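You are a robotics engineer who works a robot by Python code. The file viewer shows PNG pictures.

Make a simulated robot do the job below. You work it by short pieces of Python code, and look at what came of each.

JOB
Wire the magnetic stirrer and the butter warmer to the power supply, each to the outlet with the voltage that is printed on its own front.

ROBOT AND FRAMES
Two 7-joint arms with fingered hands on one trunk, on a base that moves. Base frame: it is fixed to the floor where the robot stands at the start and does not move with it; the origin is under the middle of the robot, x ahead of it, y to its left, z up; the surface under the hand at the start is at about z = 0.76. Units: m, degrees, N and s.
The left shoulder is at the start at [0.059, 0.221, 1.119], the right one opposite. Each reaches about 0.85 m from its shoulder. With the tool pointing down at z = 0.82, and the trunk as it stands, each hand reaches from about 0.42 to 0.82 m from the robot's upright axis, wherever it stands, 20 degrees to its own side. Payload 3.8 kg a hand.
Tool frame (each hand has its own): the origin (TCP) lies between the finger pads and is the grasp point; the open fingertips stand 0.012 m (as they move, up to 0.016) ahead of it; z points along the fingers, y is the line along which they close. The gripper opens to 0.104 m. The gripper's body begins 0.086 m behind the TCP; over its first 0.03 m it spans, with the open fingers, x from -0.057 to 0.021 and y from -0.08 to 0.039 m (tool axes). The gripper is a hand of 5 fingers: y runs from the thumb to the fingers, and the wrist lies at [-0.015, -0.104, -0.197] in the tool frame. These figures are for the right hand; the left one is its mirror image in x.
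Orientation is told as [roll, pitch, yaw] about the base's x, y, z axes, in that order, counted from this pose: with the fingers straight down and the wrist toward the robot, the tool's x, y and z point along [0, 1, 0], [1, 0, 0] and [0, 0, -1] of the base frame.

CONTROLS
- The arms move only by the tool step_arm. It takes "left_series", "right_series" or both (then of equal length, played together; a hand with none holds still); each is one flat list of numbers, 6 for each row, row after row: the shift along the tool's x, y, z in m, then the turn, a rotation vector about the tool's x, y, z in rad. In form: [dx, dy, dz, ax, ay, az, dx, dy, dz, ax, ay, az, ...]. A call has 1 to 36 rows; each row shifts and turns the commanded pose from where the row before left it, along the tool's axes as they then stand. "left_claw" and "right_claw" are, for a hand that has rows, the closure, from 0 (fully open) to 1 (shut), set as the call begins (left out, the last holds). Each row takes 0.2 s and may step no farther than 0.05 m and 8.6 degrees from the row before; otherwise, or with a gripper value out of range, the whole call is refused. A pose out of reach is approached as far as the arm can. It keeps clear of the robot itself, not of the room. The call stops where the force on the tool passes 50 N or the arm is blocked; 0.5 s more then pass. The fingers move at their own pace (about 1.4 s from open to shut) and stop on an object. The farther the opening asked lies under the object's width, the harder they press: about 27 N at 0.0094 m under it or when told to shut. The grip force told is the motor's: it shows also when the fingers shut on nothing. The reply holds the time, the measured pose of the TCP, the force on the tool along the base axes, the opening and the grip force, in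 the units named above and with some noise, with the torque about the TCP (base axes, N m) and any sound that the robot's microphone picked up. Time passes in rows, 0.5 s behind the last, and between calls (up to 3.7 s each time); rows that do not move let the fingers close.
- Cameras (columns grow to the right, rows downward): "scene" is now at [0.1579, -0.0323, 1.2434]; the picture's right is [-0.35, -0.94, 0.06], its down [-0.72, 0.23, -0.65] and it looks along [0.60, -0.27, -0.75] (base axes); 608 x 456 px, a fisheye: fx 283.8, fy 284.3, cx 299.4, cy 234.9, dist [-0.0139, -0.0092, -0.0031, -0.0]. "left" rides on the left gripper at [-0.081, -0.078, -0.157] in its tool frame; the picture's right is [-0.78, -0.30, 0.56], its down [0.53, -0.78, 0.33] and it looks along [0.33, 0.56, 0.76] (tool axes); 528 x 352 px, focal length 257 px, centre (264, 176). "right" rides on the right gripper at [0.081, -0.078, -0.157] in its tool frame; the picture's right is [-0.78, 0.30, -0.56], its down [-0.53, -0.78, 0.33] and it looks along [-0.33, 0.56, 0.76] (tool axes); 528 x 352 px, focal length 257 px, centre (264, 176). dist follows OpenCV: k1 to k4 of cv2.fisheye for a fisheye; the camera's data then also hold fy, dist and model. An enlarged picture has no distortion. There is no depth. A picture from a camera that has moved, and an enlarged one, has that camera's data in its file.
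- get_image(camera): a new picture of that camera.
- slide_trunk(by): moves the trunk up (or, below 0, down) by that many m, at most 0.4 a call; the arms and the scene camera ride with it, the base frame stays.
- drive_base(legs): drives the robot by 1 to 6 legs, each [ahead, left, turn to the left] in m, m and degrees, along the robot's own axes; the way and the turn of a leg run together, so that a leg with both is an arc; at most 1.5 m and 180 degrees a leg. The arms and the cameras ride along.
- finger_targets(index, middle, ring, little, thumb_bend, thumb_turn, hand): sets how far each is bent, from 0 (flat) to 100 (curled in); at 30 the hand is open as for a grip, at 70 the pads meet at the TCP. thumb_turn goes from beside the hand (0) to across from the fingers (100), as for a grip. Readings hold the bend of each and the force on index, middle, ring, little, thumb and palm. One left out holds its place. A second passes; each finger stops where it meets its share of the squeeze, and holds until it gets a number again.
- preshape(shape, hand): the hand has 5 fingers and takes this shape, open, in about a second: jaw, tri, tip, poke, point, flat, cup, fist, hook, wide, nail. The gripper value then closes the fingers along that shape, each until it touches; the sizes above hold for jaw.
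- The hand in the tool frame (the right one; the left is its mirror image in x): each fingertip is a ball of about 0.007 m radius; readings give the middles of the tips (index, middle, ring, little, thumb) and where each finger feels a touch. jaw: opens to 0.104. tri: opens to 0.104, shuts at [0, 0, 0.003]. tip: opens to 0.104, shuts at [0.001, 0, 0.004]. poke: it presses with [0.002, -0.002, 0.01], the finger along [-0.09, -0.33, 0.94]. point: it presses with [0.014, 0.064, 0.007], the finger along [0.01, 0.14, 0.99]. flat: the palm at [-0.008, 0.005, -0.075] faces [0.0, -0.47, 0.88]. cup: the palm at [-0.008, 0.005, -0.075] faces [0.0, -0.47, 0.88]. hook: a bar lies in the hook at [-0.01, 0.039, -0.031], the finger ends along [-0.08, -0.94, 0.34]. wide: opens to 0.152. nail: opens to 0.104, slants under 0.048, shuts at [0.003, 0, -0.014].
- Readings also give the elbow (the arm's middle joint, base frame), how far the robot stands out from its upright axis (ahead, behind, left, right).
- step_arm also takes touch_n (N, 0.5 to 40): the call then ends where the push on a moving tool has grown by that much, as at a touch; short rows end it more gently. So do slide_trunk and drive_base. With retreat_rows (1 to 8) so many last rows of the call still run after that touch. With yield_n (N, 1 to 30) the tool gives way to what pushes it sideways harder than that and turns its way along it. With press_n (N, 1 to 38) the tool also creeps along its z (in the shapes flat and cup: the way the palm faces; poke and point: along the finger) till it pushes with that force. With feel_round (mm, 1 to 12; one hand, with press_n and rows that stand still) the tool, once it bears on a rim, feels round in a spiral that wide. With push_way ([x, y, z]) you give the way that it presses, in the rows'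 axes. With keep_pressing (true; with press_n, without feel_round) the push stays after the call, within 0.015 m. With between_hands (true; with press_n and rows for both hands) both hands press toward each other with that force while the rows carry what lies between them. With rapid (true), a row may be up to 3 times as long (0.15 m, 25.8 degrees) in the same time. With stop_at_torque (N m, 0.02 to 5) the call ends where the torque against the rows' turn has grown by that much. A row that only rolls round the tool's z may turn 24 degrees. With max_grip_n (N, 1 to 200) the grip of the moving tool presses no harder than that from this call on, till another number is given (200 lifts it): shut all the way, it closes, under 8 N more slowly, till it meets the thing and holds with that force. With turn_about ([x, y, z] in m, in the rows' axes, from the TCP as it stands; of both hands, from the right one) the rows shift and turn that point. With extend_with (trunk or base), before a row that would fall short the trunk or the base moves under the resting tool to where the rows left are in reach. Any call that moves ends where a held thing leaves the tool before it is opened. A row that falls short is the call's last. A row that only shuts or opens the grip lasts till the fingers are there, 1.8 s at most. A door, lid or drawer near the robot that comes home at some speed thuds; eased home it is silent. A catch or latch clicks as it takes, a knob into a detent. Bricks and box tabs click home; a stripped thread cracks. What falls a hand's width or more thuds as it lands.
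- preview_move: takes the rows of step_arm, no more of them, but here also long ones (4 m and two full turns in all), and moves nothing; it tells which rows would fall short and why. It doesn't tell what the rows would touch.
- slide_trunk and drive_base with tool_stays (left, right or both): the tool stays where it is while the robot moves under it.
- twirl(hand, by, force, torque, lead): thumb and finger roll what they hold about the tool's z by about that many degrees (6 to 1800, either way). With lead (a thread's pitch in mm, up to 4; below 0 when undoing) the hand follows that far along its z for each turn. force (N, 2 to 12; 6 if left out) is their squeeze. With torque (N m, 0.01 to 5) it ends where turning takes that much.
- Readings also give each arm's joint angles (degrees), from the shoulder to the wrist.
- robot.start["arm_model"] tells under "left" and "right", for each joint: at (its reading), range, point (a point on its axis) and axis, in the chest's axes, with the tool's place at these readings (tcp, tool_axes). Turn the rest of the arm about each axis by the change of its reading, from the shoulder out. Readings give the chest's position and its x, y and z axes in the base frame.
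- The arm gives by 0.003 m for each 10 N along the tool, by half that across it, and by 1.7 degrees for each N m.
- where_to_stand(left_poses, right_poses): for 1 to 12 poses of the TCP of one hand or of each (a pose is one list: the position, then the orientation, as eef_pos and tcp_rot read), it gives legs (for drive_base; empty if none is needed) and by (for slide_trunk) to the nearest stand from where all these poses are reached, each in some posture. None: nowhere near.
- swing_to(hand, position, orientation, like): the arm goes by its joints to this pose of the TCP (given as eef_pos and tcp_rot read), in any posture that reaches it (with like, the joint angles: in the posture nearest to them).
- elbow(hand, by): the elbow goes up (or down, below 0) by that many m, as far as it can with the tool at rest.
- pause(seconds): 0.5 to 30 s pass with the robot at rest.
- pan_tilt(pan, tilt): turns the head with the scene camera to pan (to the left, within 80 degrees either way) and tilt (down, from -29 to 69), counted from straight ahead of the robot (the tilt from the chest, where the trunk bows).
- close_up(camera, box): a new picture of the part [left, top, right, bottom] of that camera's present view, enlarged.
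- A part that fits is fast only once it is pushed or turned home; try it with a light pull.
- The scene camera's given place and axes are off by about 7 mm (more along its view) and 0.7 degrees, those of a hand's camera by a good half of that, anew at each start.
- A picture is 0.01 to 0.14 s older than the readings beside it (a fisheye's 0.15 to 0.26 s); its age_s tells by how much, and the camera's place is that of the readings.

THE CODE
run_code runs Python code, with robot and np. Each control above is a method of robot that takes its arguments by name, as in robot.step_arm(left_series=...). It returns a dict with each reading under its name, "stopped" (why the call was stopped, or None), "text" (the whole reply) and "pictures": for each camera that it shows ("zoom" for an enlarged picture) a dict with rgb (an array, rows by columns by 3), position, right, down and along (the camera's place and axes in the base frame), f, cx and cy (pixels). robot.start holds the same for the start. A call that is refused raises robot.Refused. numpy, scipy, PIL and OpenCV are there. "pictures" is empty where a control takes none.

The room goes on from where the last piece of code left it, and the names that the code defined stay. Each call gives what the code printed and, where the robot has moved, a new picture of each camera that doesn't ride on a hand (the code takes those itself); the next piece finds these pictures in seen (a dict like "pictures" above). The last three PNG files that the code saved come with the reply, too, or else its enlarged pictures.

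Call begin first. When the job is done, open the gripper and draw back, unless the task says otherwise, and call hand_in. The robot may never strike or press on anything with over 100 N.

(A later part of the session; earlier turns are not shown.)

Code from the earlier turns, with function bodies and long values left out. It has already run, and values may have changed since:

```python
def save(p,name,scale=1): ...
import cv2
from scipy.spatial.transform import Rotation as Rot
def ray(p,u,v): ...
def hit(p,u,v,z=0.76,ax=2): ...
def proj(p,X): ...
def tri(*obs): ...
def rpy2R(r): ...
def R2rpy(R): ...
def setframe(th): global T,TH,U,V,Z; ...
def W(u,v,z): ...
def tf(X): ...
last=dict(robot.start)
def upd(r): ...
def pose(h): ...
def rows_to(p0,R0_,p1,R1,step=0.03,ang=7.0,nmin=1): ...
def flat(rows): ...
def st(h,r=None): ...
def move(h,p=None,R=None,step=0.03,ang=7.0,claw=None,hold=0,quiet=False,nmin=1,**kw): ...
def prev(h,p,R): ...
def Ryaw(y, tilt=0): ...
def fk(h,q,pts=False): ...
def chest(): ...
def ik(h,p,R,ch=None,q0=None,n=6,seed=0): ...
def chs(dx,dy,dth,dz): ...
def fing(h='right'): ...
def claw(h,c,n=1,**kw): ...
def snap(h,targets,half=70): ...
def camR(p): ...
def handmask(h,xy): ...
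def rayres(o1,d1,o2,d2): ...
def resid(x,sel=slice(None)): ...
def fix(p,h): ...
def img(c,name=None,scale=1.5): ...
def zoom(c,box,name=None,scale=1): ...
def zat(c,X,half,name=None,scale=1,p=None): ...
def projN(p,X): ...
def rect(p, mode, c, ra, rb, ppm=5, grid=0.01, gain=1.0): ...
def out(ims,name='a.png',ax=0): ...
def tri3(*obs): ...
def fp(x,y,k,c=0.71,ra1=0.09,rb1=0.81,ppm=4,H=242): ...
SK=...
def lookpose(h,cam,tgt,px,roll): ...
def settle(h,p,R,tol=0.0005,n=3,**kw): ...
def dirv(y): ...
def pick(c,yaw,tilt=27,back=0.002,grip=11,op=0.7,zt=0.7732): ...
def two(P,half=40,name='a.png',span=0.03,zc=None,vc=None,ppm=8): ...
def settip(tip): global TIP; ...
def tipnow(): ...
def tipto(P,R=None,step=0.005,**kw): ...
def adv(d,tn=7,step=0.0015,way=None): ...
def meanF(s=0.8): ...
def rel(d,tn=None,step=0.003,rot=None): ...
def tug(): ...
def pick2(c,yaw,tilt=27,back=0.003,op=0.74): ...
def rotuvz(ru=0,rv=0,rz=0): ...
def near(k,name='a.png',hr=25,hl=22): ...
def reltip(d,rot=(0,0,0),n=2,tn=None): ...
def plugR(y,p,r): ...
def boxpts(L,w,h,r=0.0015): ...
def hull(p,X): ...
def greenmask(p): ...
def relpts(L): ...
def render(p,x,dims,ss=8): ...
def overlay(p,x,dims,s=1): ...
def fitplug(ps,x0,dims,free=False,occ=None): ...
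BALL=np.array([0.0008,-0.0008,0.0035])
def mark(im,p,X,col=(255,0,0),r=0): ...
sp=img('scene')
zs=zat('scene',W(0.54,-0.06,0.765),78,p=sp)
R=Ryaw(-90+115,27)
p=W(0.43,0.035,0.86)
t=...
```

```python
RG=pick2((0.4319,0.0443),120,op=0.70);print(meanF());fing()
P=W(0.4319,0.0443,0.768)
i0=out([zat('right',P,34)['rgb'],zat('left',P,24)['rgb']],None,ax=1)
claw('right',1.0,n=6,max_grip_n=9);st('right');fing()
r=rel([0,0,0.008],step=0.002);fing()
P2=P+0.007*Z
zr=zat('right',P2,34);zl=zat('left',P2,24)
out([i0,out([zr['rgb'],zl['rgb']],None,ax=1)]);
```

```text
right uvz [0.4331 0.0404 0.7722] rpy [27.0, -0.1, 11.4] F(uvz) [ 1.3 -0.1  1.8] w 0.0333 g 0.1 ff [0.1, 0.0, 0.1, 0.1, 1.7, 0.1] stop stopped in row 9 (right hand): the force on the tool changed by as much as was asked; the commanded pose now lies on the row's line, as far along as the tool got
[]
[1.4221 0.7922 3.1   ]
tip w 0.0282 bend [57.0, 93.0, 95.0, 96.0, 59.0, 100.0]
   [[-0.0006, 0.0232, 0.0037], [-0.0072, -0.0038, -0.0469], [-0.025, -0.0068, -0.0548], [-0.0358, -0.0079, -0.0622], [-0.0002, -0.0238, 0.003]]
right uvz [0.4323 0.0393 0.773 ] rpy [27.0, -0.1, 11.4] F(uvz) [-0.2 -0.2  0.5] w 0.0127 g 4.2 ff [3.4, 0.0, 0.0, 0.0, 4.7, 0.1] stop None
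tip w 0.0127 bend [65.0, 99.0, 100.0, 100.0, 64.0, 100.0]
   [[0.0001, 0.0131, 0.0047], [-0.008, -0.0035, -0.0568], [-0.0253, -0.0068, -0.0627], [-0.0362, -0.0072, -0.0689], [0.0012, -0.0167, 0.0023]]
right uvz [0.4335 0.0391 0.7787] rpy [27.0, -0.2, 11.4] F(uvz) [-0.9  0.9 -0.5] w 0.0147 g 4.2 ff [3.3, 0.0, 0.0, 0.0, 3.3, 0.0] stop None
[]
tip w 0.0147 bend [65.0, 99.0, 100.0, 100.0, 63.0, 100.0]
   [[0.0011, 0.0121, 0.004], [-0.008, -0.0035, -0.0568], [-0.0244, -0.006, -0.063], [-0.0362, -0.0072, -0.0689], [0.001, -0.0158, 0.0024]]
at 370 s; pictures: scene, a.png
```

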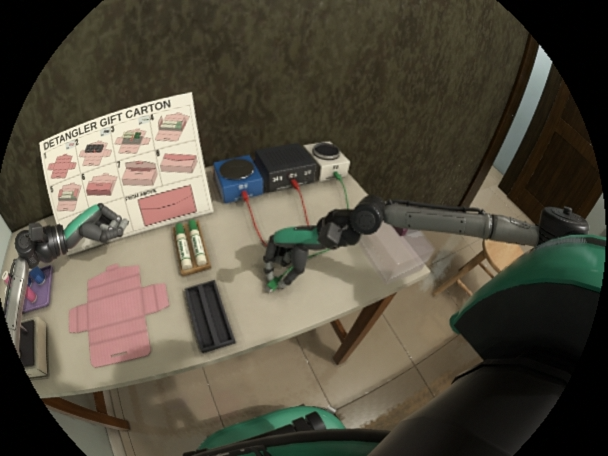

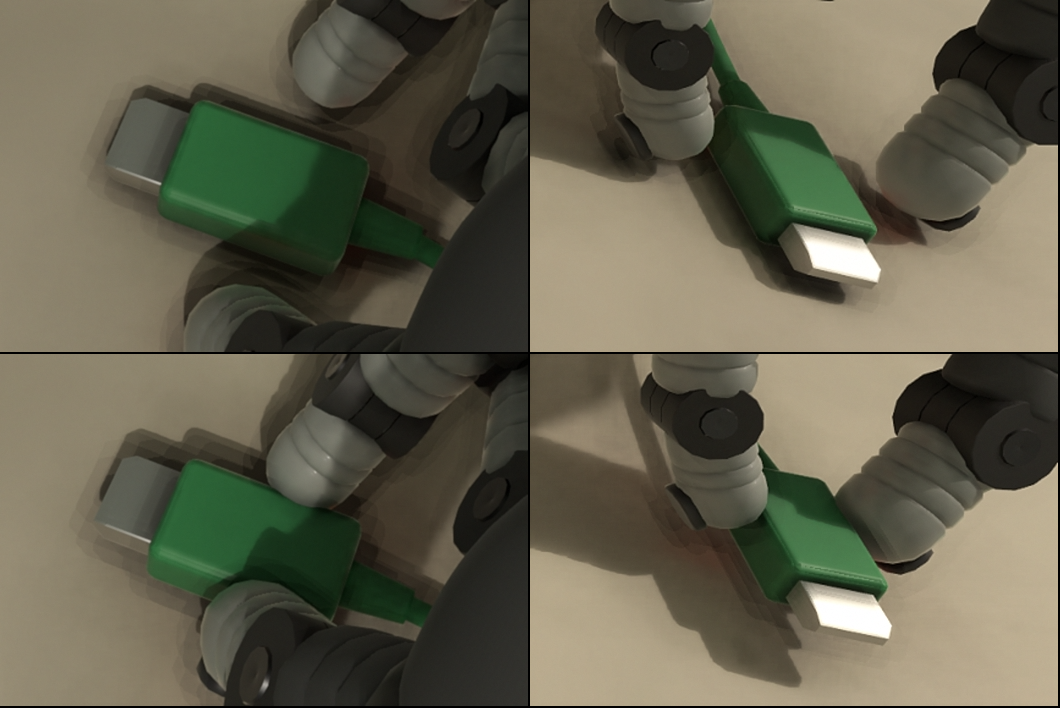

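```python
claw('right',1.0,n=1,max_grip_n=4.5)
ok=True
for P_,y in (((0.437,0.04,0.81),118),((0.50,0.065,0.825),90),((0.575,0.05,0.83),50),((0.605,-0.05,0.83),20),((0.635,-0.154,0.815),-3)):
    t=prev('right',W(*P_),Ryaw(-90+y,27))
    if not t.startswith('every'): print(t[:300]);ok=False;break
    r=move('right',W(*P_),Ryaw(-90+y,27),step=0.008,ang=3.5)
    if r['stopped'] or last['right_width']<0.008: ok=False;break
fing();print(last['right_joint angles'],tf(last['right_elbow']))
sp=img('scene');zs=zat('scene',W(0.56,-0.08,0.765),70,p=sp)
out([zs['rgb'],img('left')['rgb']],ax=1);
```

```text
right uvz [0.4364 0.0406 0.8115] rpy [27.3, 0.0, 9.8] F(uvz) [ 0.4 -0.1 -0.6] w 0.0123 g 3.0 ff [2.3, 0.0, 0.0, 0.1, 2.4, 0.0] stop None
right uvz [0.4992 0.0654 0.824 ] rpy [26.9, -0.1, -18.8] F(uvz) [ 0.2  0.3 -0.7] w 0.0123 g 3.1 ff [2.2, 0.1, 0.0, 0.0, 2.2, 0.1] stop None
right uvz [0.5752 0.0502 0.8311] rpy [26.7, 0.1, -58.1] F(uvz) [ 0.2  0.2 -0.2] w 0.0123 g 2.3 ff [2.3, 0.1, 0.1, 0.0, 2.2, 0.0] stop None
right uvz [ 0.6057 -0.0501  0.8299] rpy [27.5, 0.2, -88.3] F(uvz) [-0.3  0.5 -0.5] w 0.0133 g 2.8 ff [2.4, 0.0, 0.0, 0.1, 2.4, 0.1] stop None
right uvz [ 0.6348 -0.154   0.8161] rpy [26.7, -0.4, -111.8] F(uvz) [-0.1  0.3 -0.5] w 0.0133 g 2.6 ff [2.4, 0.0, 0.0, 0.0, 2.6, 0.0] stop None
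tip w 0.0133 bend [65.0, 98.0, 99.0, 100.0, 63.0, 100.0]
   [[0.0011, 0.0121, 0.004], [-0.008, -0.004, -0.054], [-0.0259, -0.0053, -0.06], [-0.0363, -0.0076, -0.0676], [-0.0002, -0.0151, 0.0027]]
[57.3, 44.1, -54.2, 89.7, 16.3, -97.7, 133.3] [ 0.2545 -0.2114  0.9832]
at 383 s; pictures: scene, a.png
```

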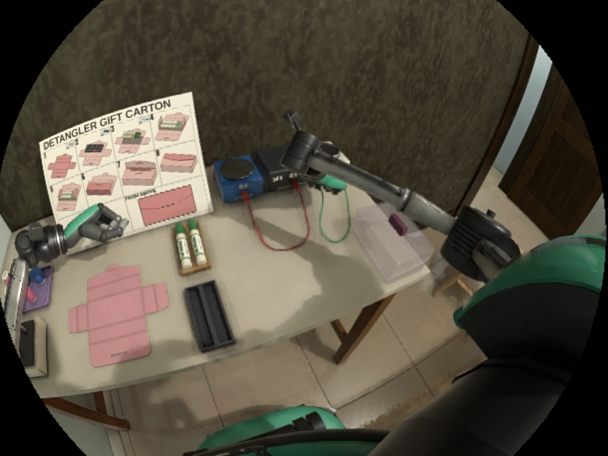

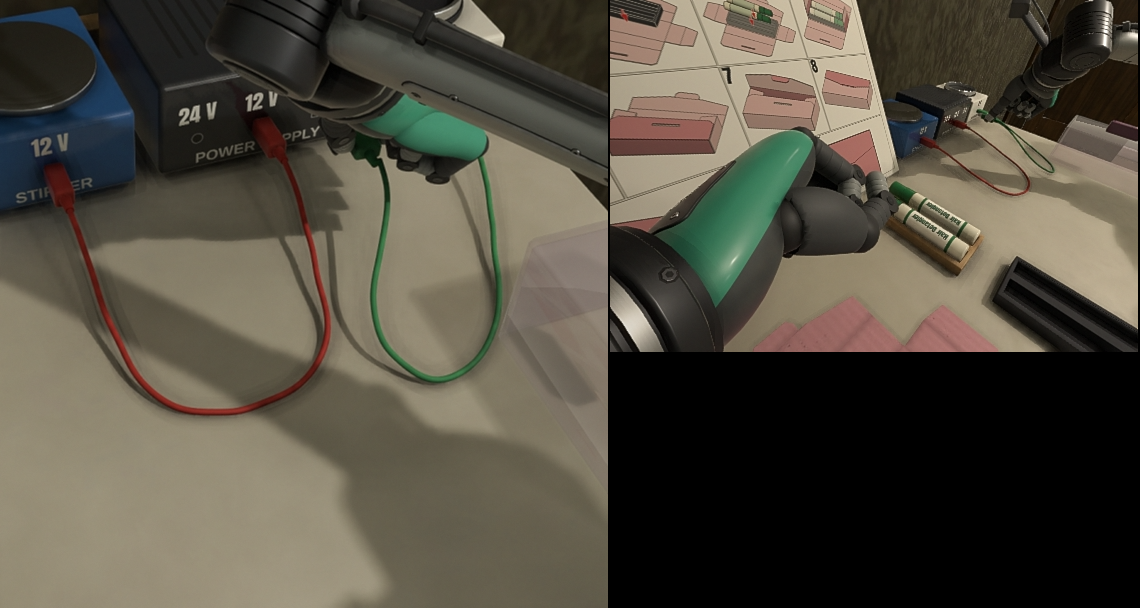

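```python
LOBS3=lookpose('left',(0.53,0.26,0.98),(0.675,-0.154,0.787),(390,140),-25);print(tf(LOBS3[0]))
t=prev('left',*LOBS3);print(t[:60])
if t.startswith('every') and tf(LOBS3[0])[2]>0.825: move('left',*LOBS3,step=0.02,ang=6)
RG=Ryaw(-93,27)
move('right',W(0.65,-0.154,0.796),RG,step=0.005,hold=1,touch_n=3)
zr,zl=two((0.662,-0.154,0.789),half=32)
```

```text
[0.6186 0.1664 0.8307]
every row is in reach
left fingertips at the last pose, as n
left uvz [0.6211 0.1667 0.829 ] rpy [-46.9, -12.7, -38.0] F(uvz) [ 0.3  0.6 -0.4] w 0.096 g 0.1 ff [0.0, 0.0, 0.0, 0.0, 0.0, 0.1] stop None
right uvz [ 0.6504 -0.1565  0.7954] rpy [27.2, 0.3, -111.2] F(uvz) [0.4 0.4 0. ] w 0.0133 g 3.0 ff [2.4, 0.0, 0.1, 0.1, 2.6, 0.1] stop None
at 386 s; pictures: scene, a.png
```

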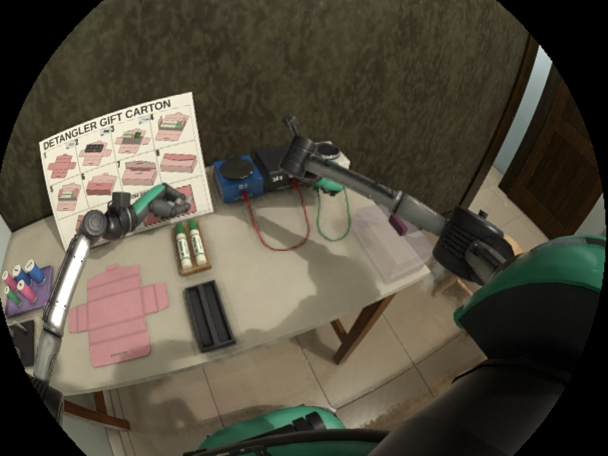

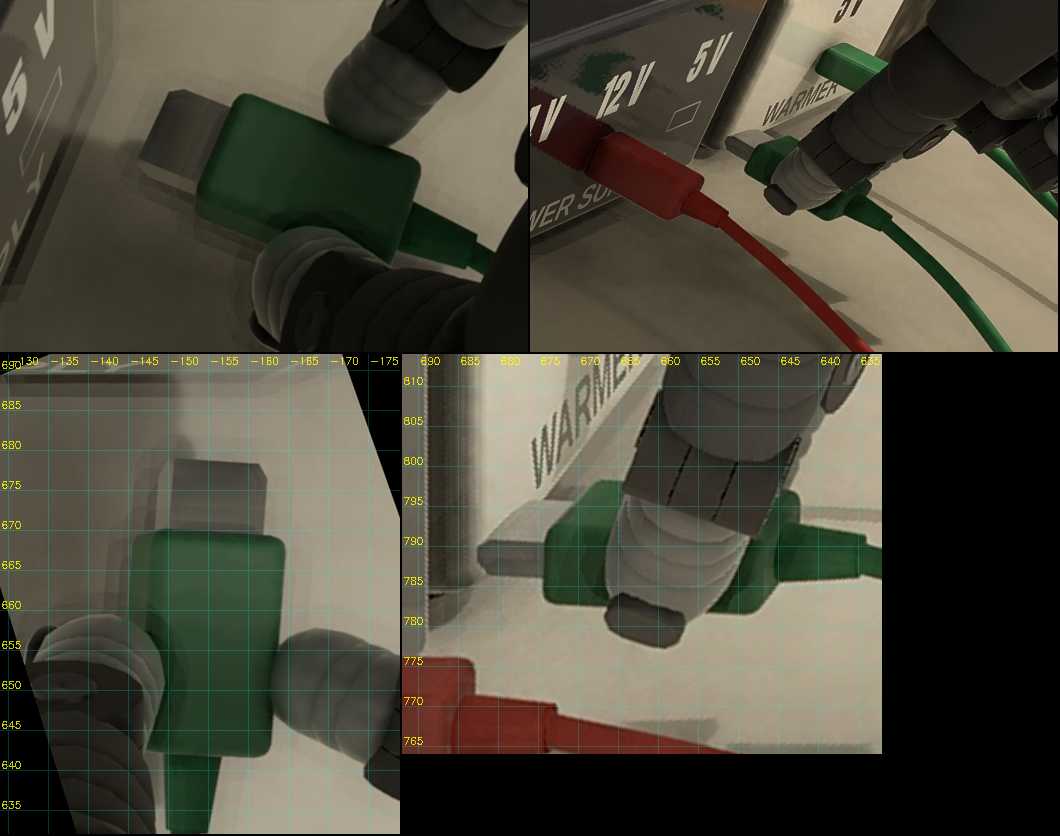

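```python
t_,e=tri3((zr,(0.6787,-0.1555,0.789)),(zl,(0.6805,-0.154,0.791)));print(t_,e);settip(t_)
RG=rotuvz(ru=-3)@Ryaw(-89,26)
SK['p5']=np.array([0.6945,-0.1525,0.790])
tipto(SK['p5']-[0.0045,0,0],RG,touch_n=2.5)
zr,zl=near('p5')
```

```text
[ 0.6795 -0.1543  0.7911] [1.1, 1.1]
TIP [ 0.0237 -0.0036  0.0171]
right uvz [ 0.6625 -0.1551  0.7934] rpy [26.1, -3.3, -107.6] F(uvz) [ 0.1  0.  -0.1] w 0.0133 g 3.1 ff [2.3, 0.0, 0.0, 0.0, 2.5, 0.0] stop None
  tip [ 0.6913 -0.1514  0.7883]
at 387 s; pictures: scene, a.png
```

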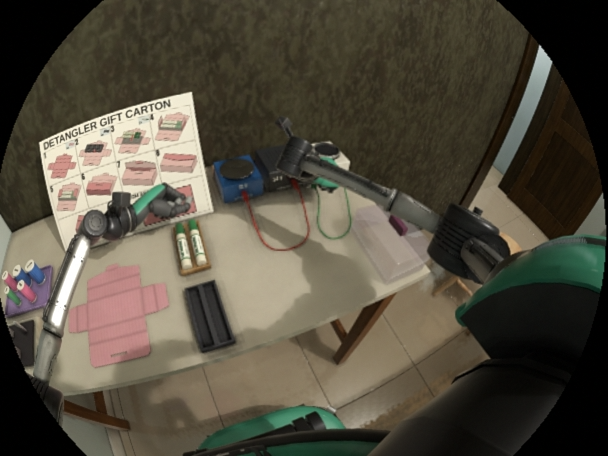

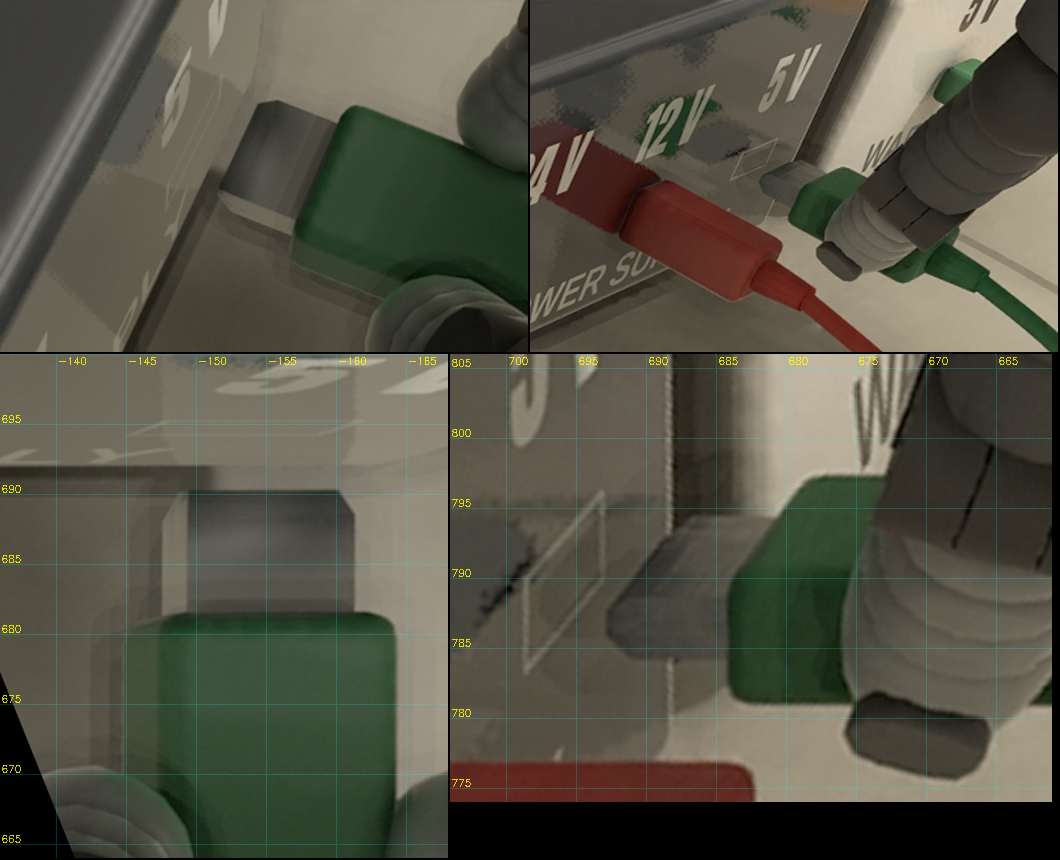

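```python
s=SK['p5']
s_,e1=tri3((zr,(0.6947,-0.1535,s[2])),(zl,(0.6958,s[1],0.7897)));t_,e2=tri3((zr,(0.6903,-0.1544,s[2])),(zl,(0.6905,s[1],0.7893)))
print(s_,e1,t_,e2,s_-t_);settip(t_);SK['p5']=s_
rel(s_-t_-[0.0015,0,0],2.5)
zr,zl=near('p5')
```

```text
[ 0.6954 -0.1535  0.7894] [0.7, 0.7] [ 0.691  -0.155   0.7883] [0.5, 0.5] [0.0045 0.0015 0.0011]
TIP [0.0233 0.0001 0.0172]
right uvz [ 0.6657 -0.153   0.7971] rpy [26.1, -3.3, -107.6] F(uvz) [ 0.1  0.  -0.1] w 0.0133 g 3.0 ff [2.4, 0.0, 0.0, 0.0, 2.6, 0.0] stop None
[]
at 388 s; pictures: scene, a.png
```

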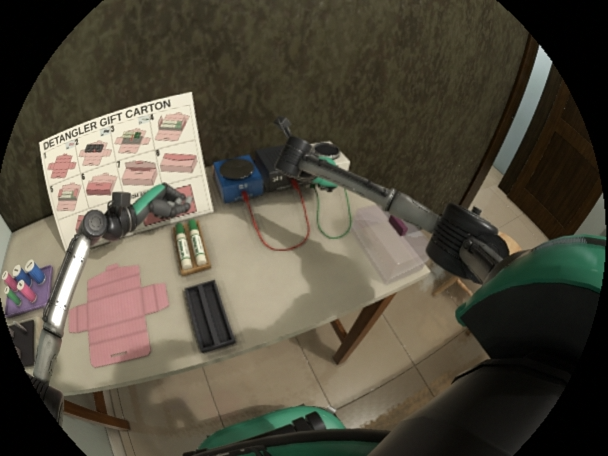

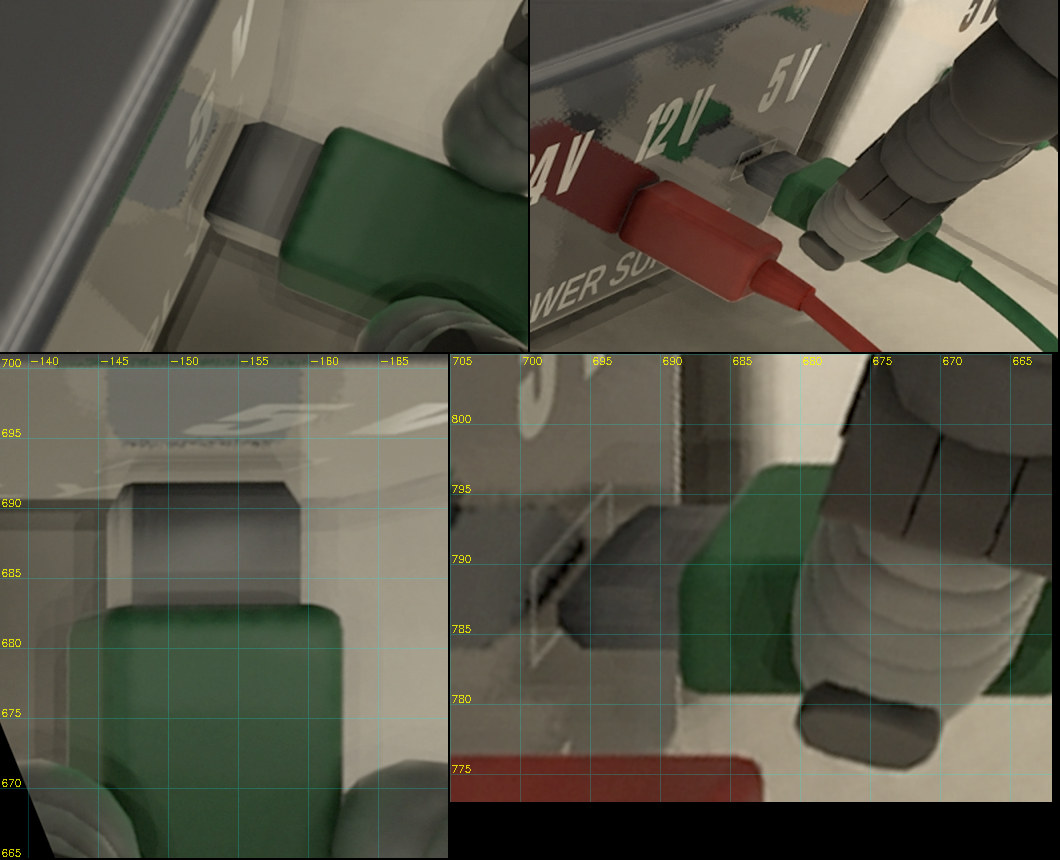

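```python
claw('right',1.0,n=1,max_grip_n=5.5)
r=adv(0.006,3,step=0.0007);print(meanF());fing()
zr,zl=near('p5')
```

```text
right uvz [ 0.67   -0.1528  0.7958] rpy [26.1, -3.3, -107.6] F(uvz) [-0.8 -1.   0.6] w 0.0105 g 3.0 ff [1.1, 0.0, 0.1, 0.1, 1.3, 0.0] stop None
  tip [ 0.6985 -0.1527  0.7907] []
[ 0.0317 -0.0948  0.5   ]
tip w 0.0113 bend [68.0, 97.0, 99.0, 100.0, 65.0, 100.0]
   [[0.0011, 0.0092, 0.0034], [-0.008, -0.004, -0.054], [-0.0259, -0.0053, -0.06], [-0.0371, -0.0069, -0.0673], [0.001, -0.0133, 0.0018]]
at 392 s; pictures: scene, a.png
```

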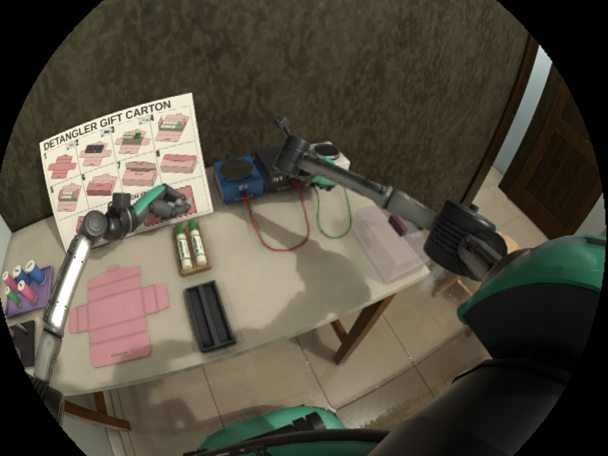

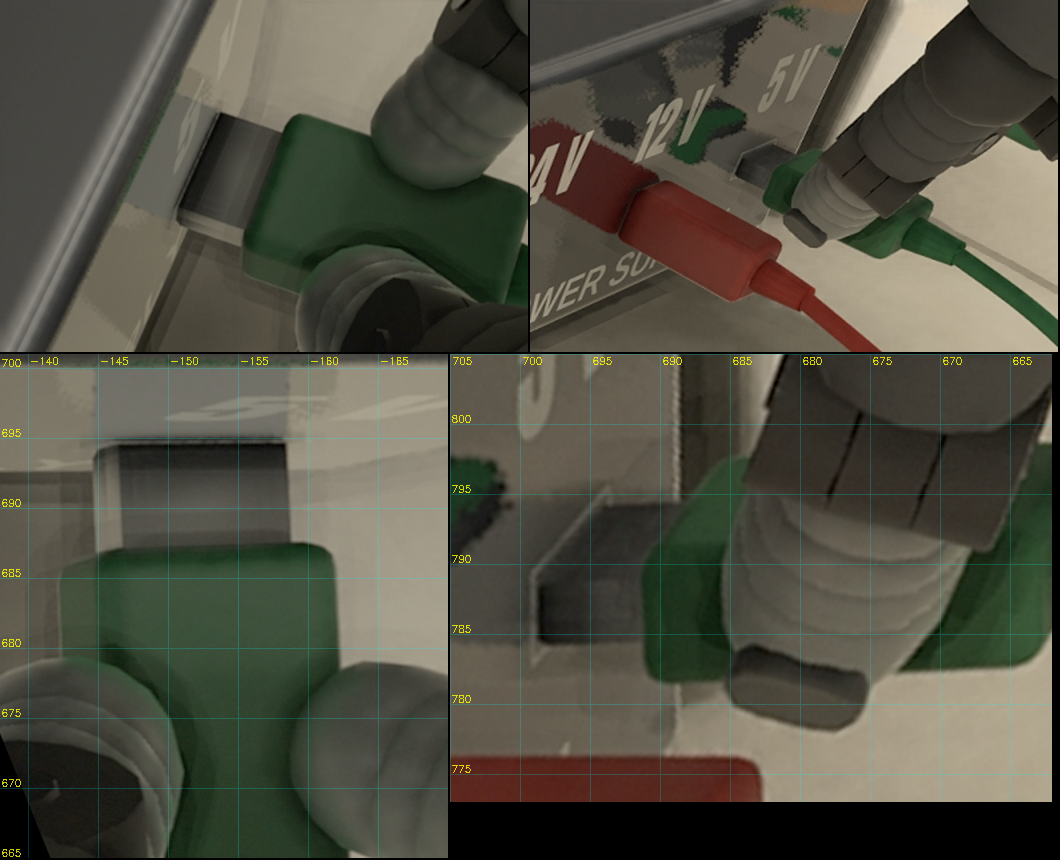

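```python
settip((0.6955,-0.1515,0.7885))
r=reltip([0.0005,0,0],(0,-14,4),n=8,tn=3);fing()
zr=zat('right',W(0.675,-0.145,0.785),40);zl=zat('left',W(0.675,-0.15,0.785),26)
out([zr['rgb'],zl['rgb']],ax=1);
```

```text
TIP [ 0.0198 -0.0015  0.0176]
right uvz [ 0.6702 -0.1541  0.7888] rpy [40.1, -3.5, -104.8] F(uvz) [-1.  -1.  -0.2] w 0.0113 g 2.9 ff [2.0, 0.1, 0.1, 0.0, 1.8, 0.0] stop None
tip w 0.0113 bend [68.0, 97.0, 99.0, 100.0, 65.0, 100.0]
   [[0.0011, 0.0092, 0.0034], [-0.008, -0.004, -0.054], [-0.0259, -0.0053, -0.06], [-0.0371, -0.0069, -0.0673], [0.001, -0.0133, 0.0018]]
at 394 s; pictures: scene, a.png
```

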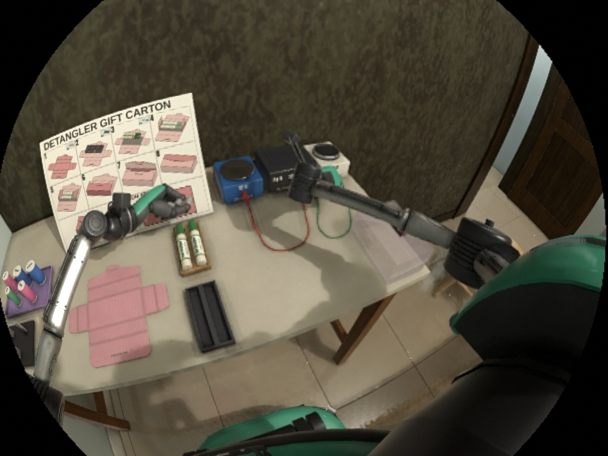

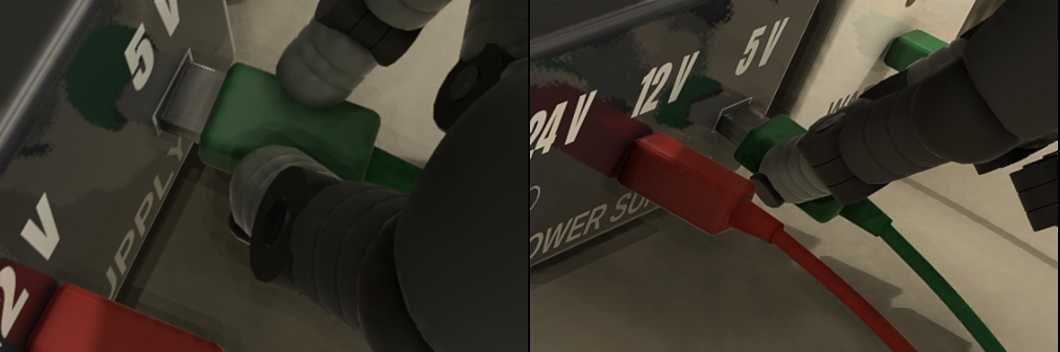

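```python
claw('right',0.76,n=5);st('right');fing()
zr=zat('right',W(0.672,-0.15,0.783),40);zl=zat('left',W(0.672,-0.15,0.783),26)
out([zr['rgb'],zl['rgb']],ax=1);
```

```text
right uvz [ 0.6707 -0.1539  0.7887] rpy [40.1, -3.5, -104.8] F(uvz) [0.6 0.2 1. ] w 0.0263 g 0.0 ff [0.0, 0.0, 0.0, 0.1, 0.1, 0.0] stop None
tip w 0.0263 bend [60.0, 93.0, 95.0, 96.0, 60.0, 100.0]
   [[0.0004, 0.0185, 0.004], [-0.0087, -0.0037, -0.047], [-0.0249, -0.0068, -0.0549], [-0.0374, -0.0076, -0.0621], [0.0001, -0.0206, 0.0039]]
at 396 s; pictures: scene, a.png
```

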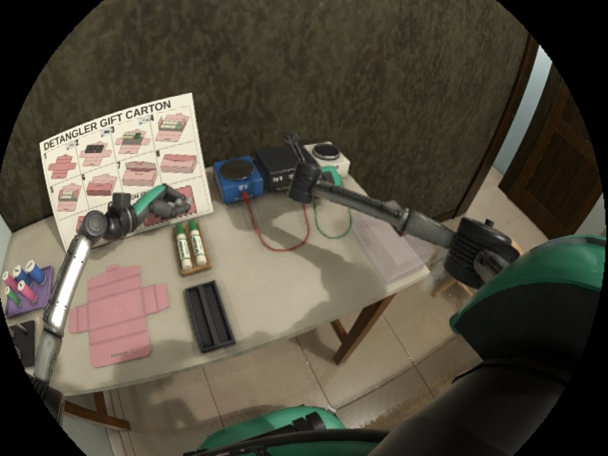

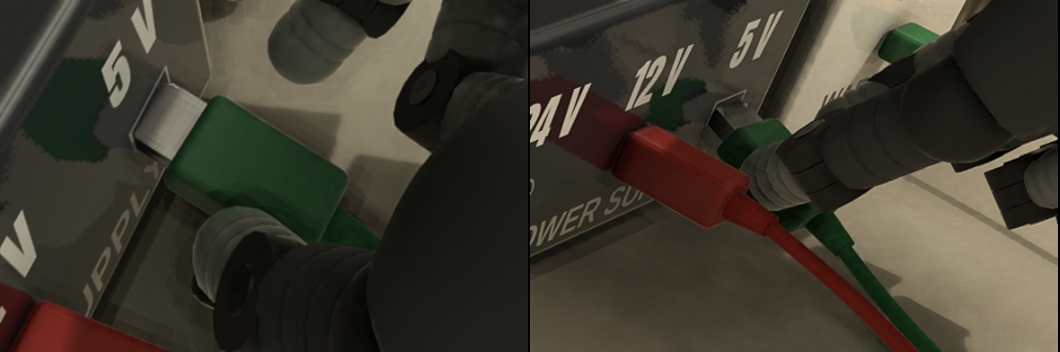

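```python
p,R=pose('right');rel(tf(-0.032*R[:,2])+[-0.004,0,0],step=0.005)
P=W(0.673,-0.15,0.781)
zr=zat('right',P,34);zl=zat('left',P,24)
DA=(0.0272,0.016,0.0095)
x,d,c,x2=fitplug([zr,zl],[0.673,-0.151,0.781,-4,22,0],DA,free=False);print(x,d,c,x2)
out([overlay(zr,x,d),overlay(zl,x2,d)],ax=1);
```

```text
right uvz [ 0.6473 -0.1558  0.8143] rpy [39.9, -3.5, -104.8] F(uvz) [ 0.  -1.  -0.3] w 0.0263 g 0.1 ff [0.0, 0.0, 0.0, 0.0, 0.0, 0.0] stop None
[]
[ 0.6739 -0.1516  0.7817 -6.1385 19.069   3.1914] [0.0272 0.016  0.0095] 0.426485042235883 [ 0.6761 -0.1516  0.7817 -6.1385 19.069   3.1914]
at 398 s; pictures: scene, a.png
```

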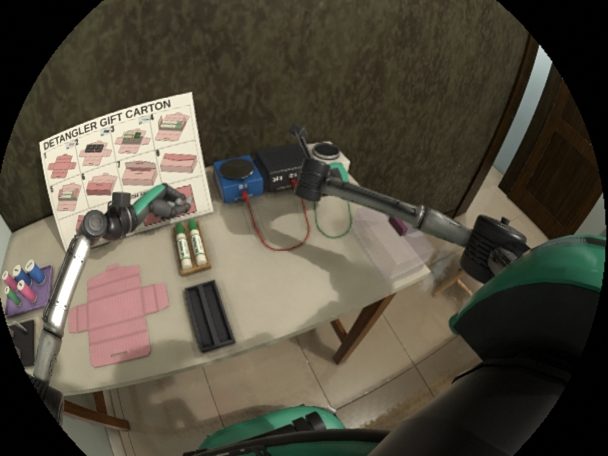

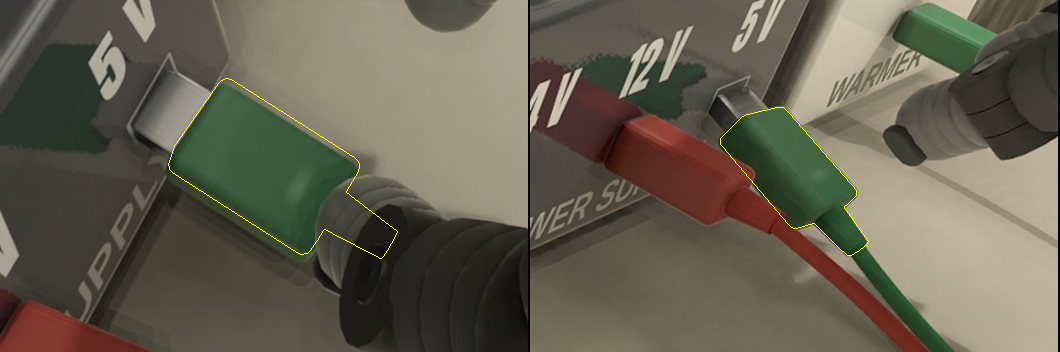

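```python
def greenmask(p):
    a=cv2.GaussianBlur(p['rgb'],(3,3),0).astype(float);return (a[...,1]>1.18*a[...,0]+1)&(a[...,1]>1.1*a[...,2])
occ=[[[(315,215),(345,178),(400,178),(470,230),(470,340),(315,300)]],[[(150,130),(226,170),(226,190),(250,215),(250,240),(150,220)],[(100,40),(190,40),(185,125),(100,125)]]]
x,d,c,x2=fitplug([zr,zl],x,DA,free=False,occ=occ);print(x,d,c,x2)
i0=out([overlay(zr,x,d),overlay(zl,x2,d)],None,ax=1)
Rp=plugR(x[3],x[4],0);PC=W(*x[:3])
RG=Rp@T.T@Ryaw(-89,23)
pg=PC-0.002*Rp[:,0]-RG@BALL
print(tf(pg),R2rpy(RG),prev('right',pg,RG)[:30])
move('right',pg-0.018*RG[:,2],RG,step=0.005,ang=3,hold=1,touch_n=2.5)
move('right',pg,RG,step=0.002,ang=3,hold=1,touch_n=2.5);print('want',tf(pg));fing()
zr=zat('right',PC,40);zl=zat('left',PC,24)
zl_=dict(zl);zl_['position']=zl['position']-(x2[0]-x[0])*U
p,R=pose('right')
im1=overlay(zr,x,d);im2=overlay(zl_,x,d)
for i in (0,4):
    F=p+R@np.array(last['right_fingertips'][i]);print(i,Rp.T@(F-PC)*1000)
    for im,pp in((im1,zr),(im2,zl_)):
        u,v=projN(pp,F);cv2.circle(im,(int(u),int(v)),int(0.007*pp['f']/((F-pp['position'])@pp['along'])),(255,0,0),1)
out([i0,out([im1,im2],None,ax=1)]);
```

```text
[ 0.6734 -0.1502  0.7823 -6.0762 19.0471  2.5927] [0.0272 0.016  0.0095] 0.10902098312606312 [ 0.6757 -0.1502  0.7823 -6.0762 19.0471  2.5927]
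[ 0.6685 -0.1505  0.7837] [  42.0444   -0.3263 -113.631 ] every row is in reach
right fi
right uvz [ 0.6556 -0.1503  0.7976] rpy [42.0, -0.6, -113.6] F(uvz) [ 0.2  0.1 -0.6] w 0.0263 g 0.1 ff [0.0, 0.0, 0.0, 0.0, 0.0, 0.0] stop None
right uvz [ 0.6676 -0.1485  0.782 ] rpy [42.1, 0.0, -113.4] F(uvz) [-0.7 -0.4  0.6] w 0.0258 g 0.1 ff [0.0, 0.1, 0.1, 0.0, 0.6, 0.0] stop None
want [ 0.6685 -0.1505  0.7837]
tip w 0.0258 bend [60.0, 93.0, 95.0, 96.0, 60.0, 100.0]
   [[0.0004, 0.0185, 0.004], [-0.0087, -0.0037, -0.047], [-0.0249, -0.0068, -0.0549], [-0.0358, -0.0085, -0.0623], [-0.0006, -0.0198, 0.0033]]
0 [ -3.3746 -17.3707  -2.0369]
4 [-5.3118 20.8963 -1.5279]
at 402 s; pictures: scene, a.png
```

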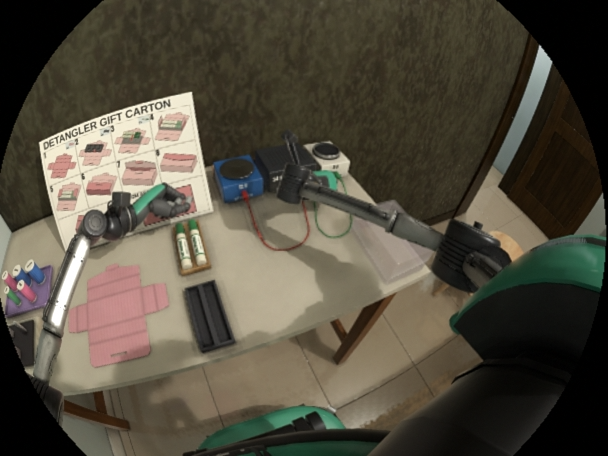

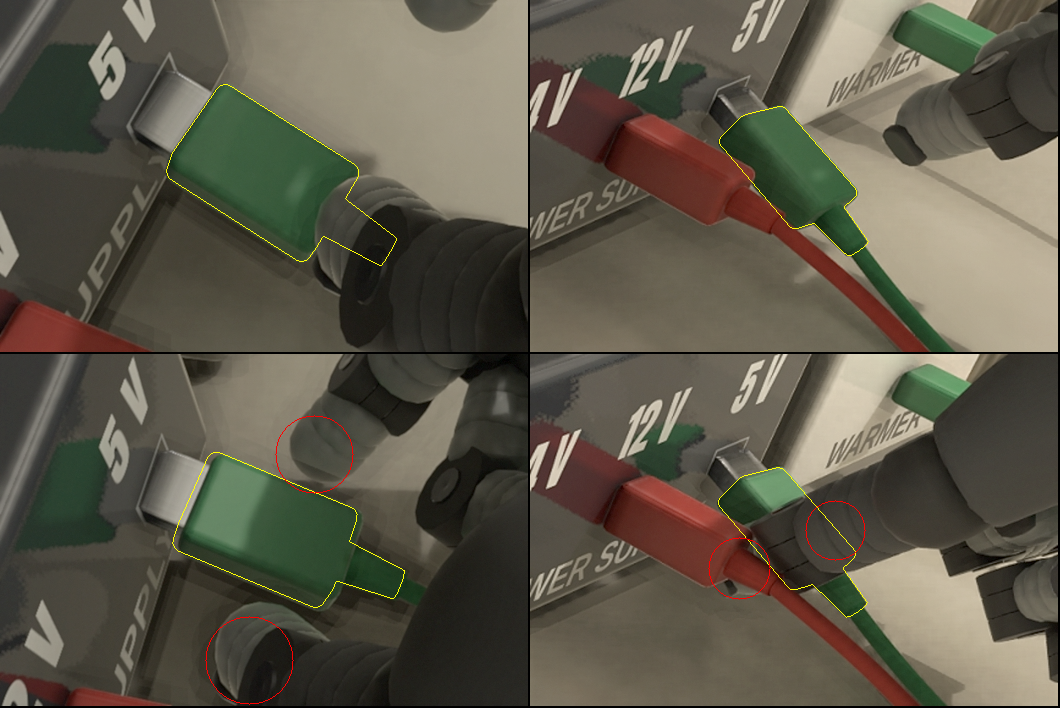

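```python
rel([0.0012,-0.0013,0.0012])
claw('right',1.0,n=6,max_grip_n=10);st('right');fing();print(meanF())
zr=zat('right',PC,34);zl=zat('left',PC,24)
out([overlay(zr,x,d),overlay(zl,x2,d)],ax=1);
```

```text
right uvz [ 0.6689 -0.1503  0.7832] rpy [42.1, 0.0, -113.5] F(uvz) [ 0.1  0.9 -0.9] w 0.0258 g 0.0 ff [0.1, 0.0, 0.0, 0.1, 0.0, 0.0] stop None
[]
right uvz [ 0.6688 -0.1502  0.7831] rpy [42.1, 0.0, -113.5] F(uvz) [-0.2  0.2  0.4] w 0.0135 g 10.2 ff [8.4, 0.0, 0.1, 0.0, 8.5, 0.0] stop None
tip w 0.0135 bend [65.0, 99.0, 100.0, 100.0, 64.0, 100.0]
   [[0.0004, 0.0117, 0.0042], [-0.0086, -0.0032, -0.0561], [-0.0238, -0.0079, -0.0637], [-0.0359, -0.0076, -0.0684], [0.0006, -0.0147, 0.0032]]
[-0.2845 -0.0952 -0.2   ]
at 406 s; pictures: scene, a.png
```

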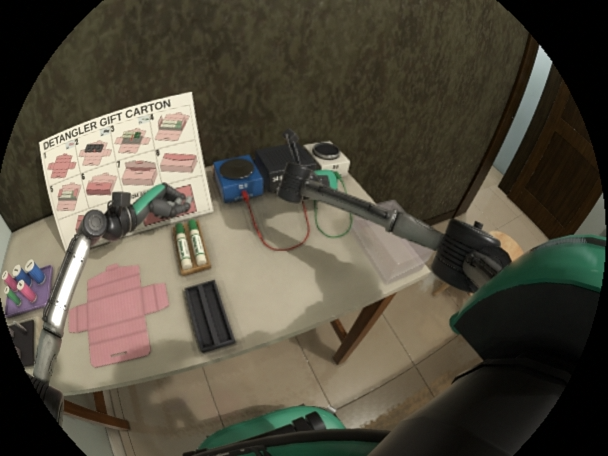

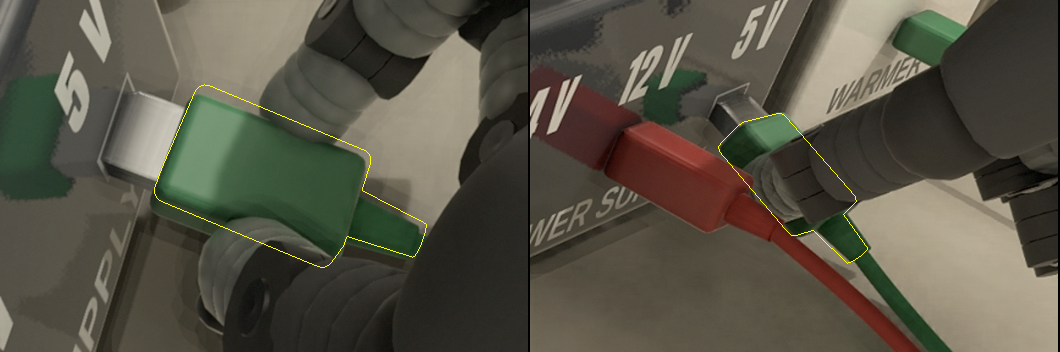

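```python
settip(tf(PC+Rp@[0.0215,0,0]));print(tipnow())
R1=rotuvz(ru=-2)@Ryaw(-89.5,23);p,R=pose('right')
rv=np.degrees(tf(Rot.from_matrix(R1@R.T).as_rotvec()));print(rv)
r=reltip([-0.0003,0,0],rv,n=10,tn=4);print(meanF());fing()
zr,zl=near('p5')
```

```text
TIP [ 0.0226 -0.      0.012 ]
[ 0.6936 -0.1524  0.7893]
[-1.2298 19.185   5.115 ]
right uvz [ 0.6674 -0.1525  0.7926] rpy [23.2, -2.2, -108.1] F(uvz) [-0.1 -0.3  0.2] w 0.0134 g 9.6 ff [8.6, 0.0, 0.0, 0.0, 8.6, 0.0] stop None
[0.0945 0.348  0.4   ]
tip w 0.0134 bend [65.0, 100.0, 100.0, 100.0, 65.0, 100.0]
   [[0.0004, 0.0117, 0.0042], [-0.0094, -0.0023, -0.059], [-0.0248, -0.0047, -0.0653], [-0.0374, -0.0064, -0.071], [-0.0003, -0.0137, 0.0034]]
at 409 s; pictures: scene, a.png
```

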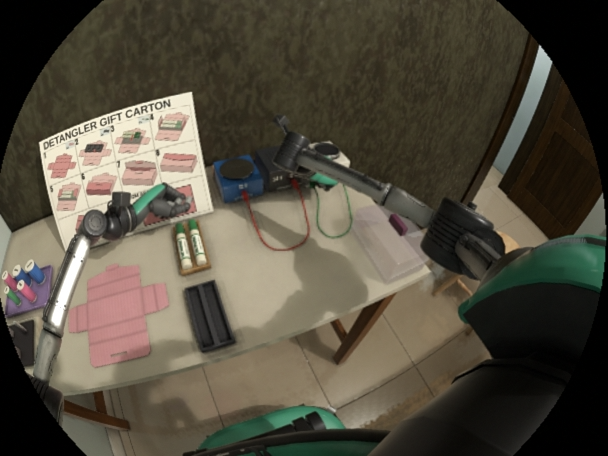

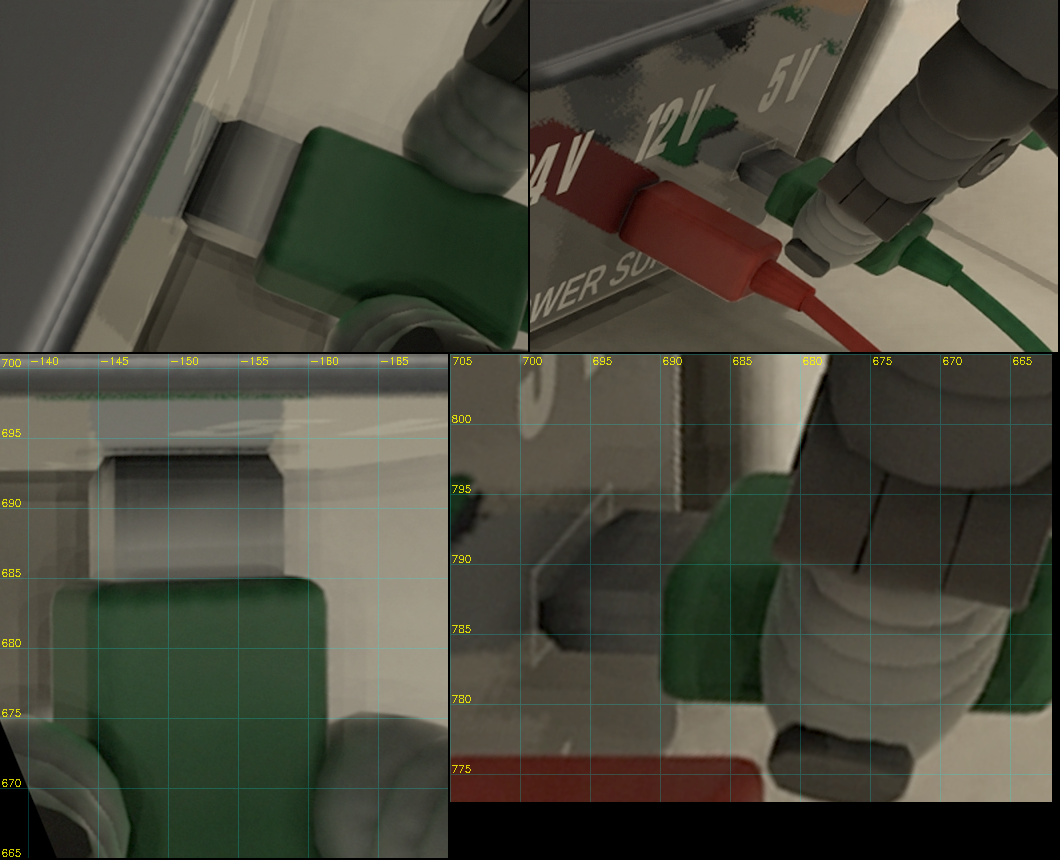

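```python
r=reltip([0,0,0.0003],(0,2,-0.5),n=2,tn=4)
claw('right',1.0,n=2,max_grip_n=13)
r=adv(0.006,6,step=0.0008);print(meanF());fing()
zr,zl=near('p5')
```

```text
right uvz [ 0.6682 -0.1527  0.7937] rpy [21.0, -2.4, -108.5] F(uvz) [-0.4  0.4 -0.8] w 0.0134 g 9.5 ff [8.6, 0.1, 0.1, 0.0, 8.5, 0.0] stop None
right uvz [ 0.6704 -0.1537  0.794 ] rpy [20.9, -2.5, -108.6] F(uvz) [-5.  -0.9 -0.2] w 0.013 g 12.6 ff [13.0, 0.1, 0.0, 0.0, 12.4, 0.0] stop stopped in row 7 (right hand): the force on the tool changed by as much as was asked; the commanded pose now lies on the row's line, as far along as the tool got
  tip [ 0.6958 -0.1539  0.7908] []
[-3.3195 -0.7943  0.7   ]
tip w 0.0131 bend [65.0, 100.0, 100.0, 100.0, 65.0, 100.0]
   [[0.0028, 0.013, 0.003], [-0.0094, -0.0023, -0.059], [-0.0248, -0.0047, -0.0653], [-0.037, -0.0045, -0.0706], [0.0009, -0.0138, 0.0011]]
at 414 s; pictures: scene, a.png
```

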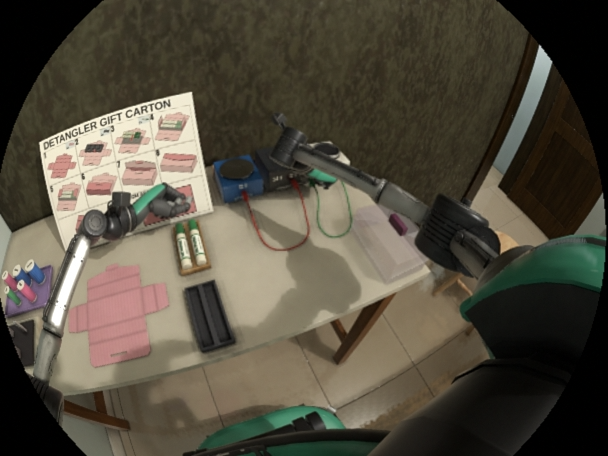

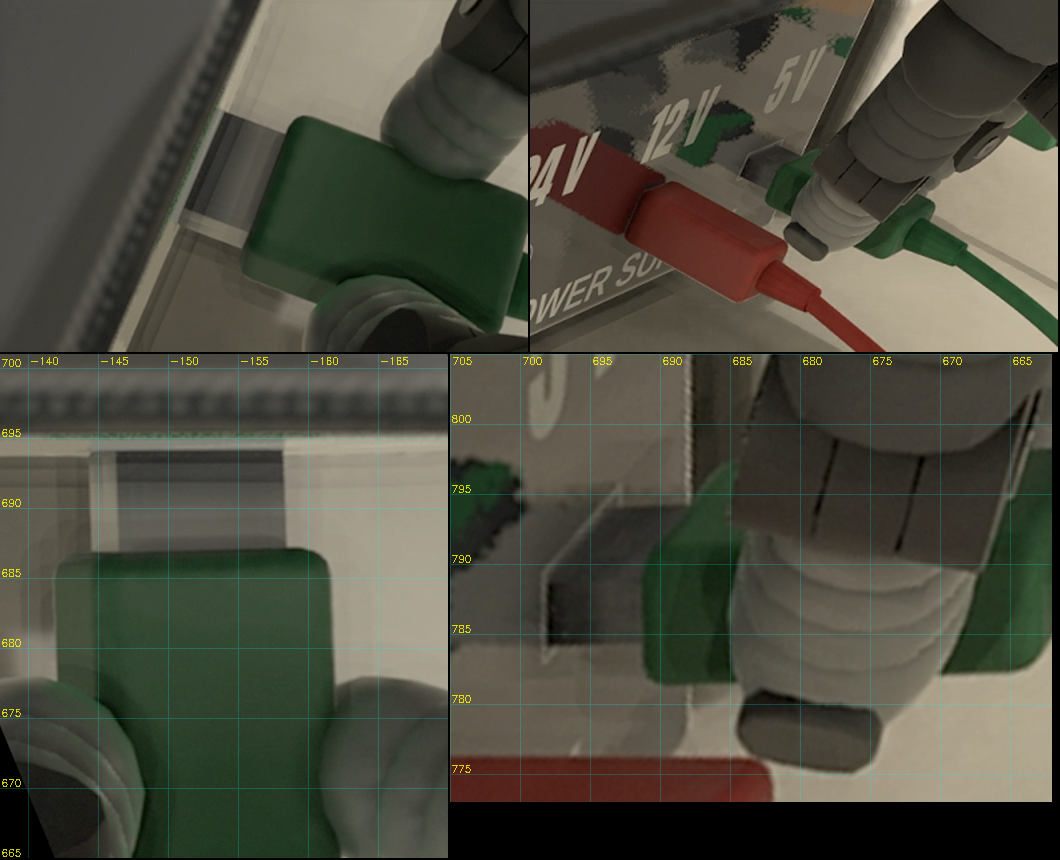

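```python
r=reltip([0,0,0],(0,-1.5,-1.2),n=2,tn=5)
claw('right',1.0,n=3,max_grip_n=17);st('right');fing()
if last['right_width']>0.008:
    r=adv(0.008,8,step=0.0008);print(meanF());fing()
zr,zl=near('p5')
```

```text
right uvz [ 0.6693 -0.1517  0.7927] rpy [22.5, -2.2, -109.9] F(uvz) [-3.3 -0.9 -0.1] w 0.0131 g 12.7 ff [12.6, 0.0, 0.0, 0.0, 12.3, 0.1] stop None
right uvz [ 0.6705 -0.1512  0.793 ] rpy [22.5, -2.2, -109.9] F(uvz) [-2.6 -0.2  0.5] w 0.0115 g 17.5 ff [15.2, 0.1, 0.0, 0.0, 15.2, 0.1] stop None
tip w 0.0115 bend [65.0, 100.0, 100.0, 100.0, 65.0, 100.0]
   [[0.0014, 0.0118, 0.0038], [-0.0094, -0.0023, -0.059], [-0.0248, -0.0047, -0.0653], [-0.037, -0.0045, -0.0706], [0.0015, -0.0135, 0.0019]]
right uvz [ 0.6741 -0.1505  0.7939] rpy [22.5, -2.2, -109.9] F(uvz) [-5.7 -0.1 -0.1] w 0.0116 g 17.0 ff [15.6, 0.1, 0.0, 0.1, 15.5, 0.0] stop stopped in row 10 (right hand): the force on the tool changed by as much as was asked; the commanded pose now lies on the row's line, as far along as the tool got
  tip [ 0.6996 -0.1512  0.7915] []
[-3.542   0.1857  0.2   ]
tip w 0.0116 bend [65.0, 100.0, 100.0, 100.0, 65.0, 100.0]
   [[0.0014, 0.0118, 0.0038], [-0.0094, -0.0023, -0.059], [-0.0248, -0.0047, -0.0653], [-0.037, -0.0045, -0.0706], [0.0014, -0.0142, 0.0033]]
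at 419 s; pictures: scene, a.png
```

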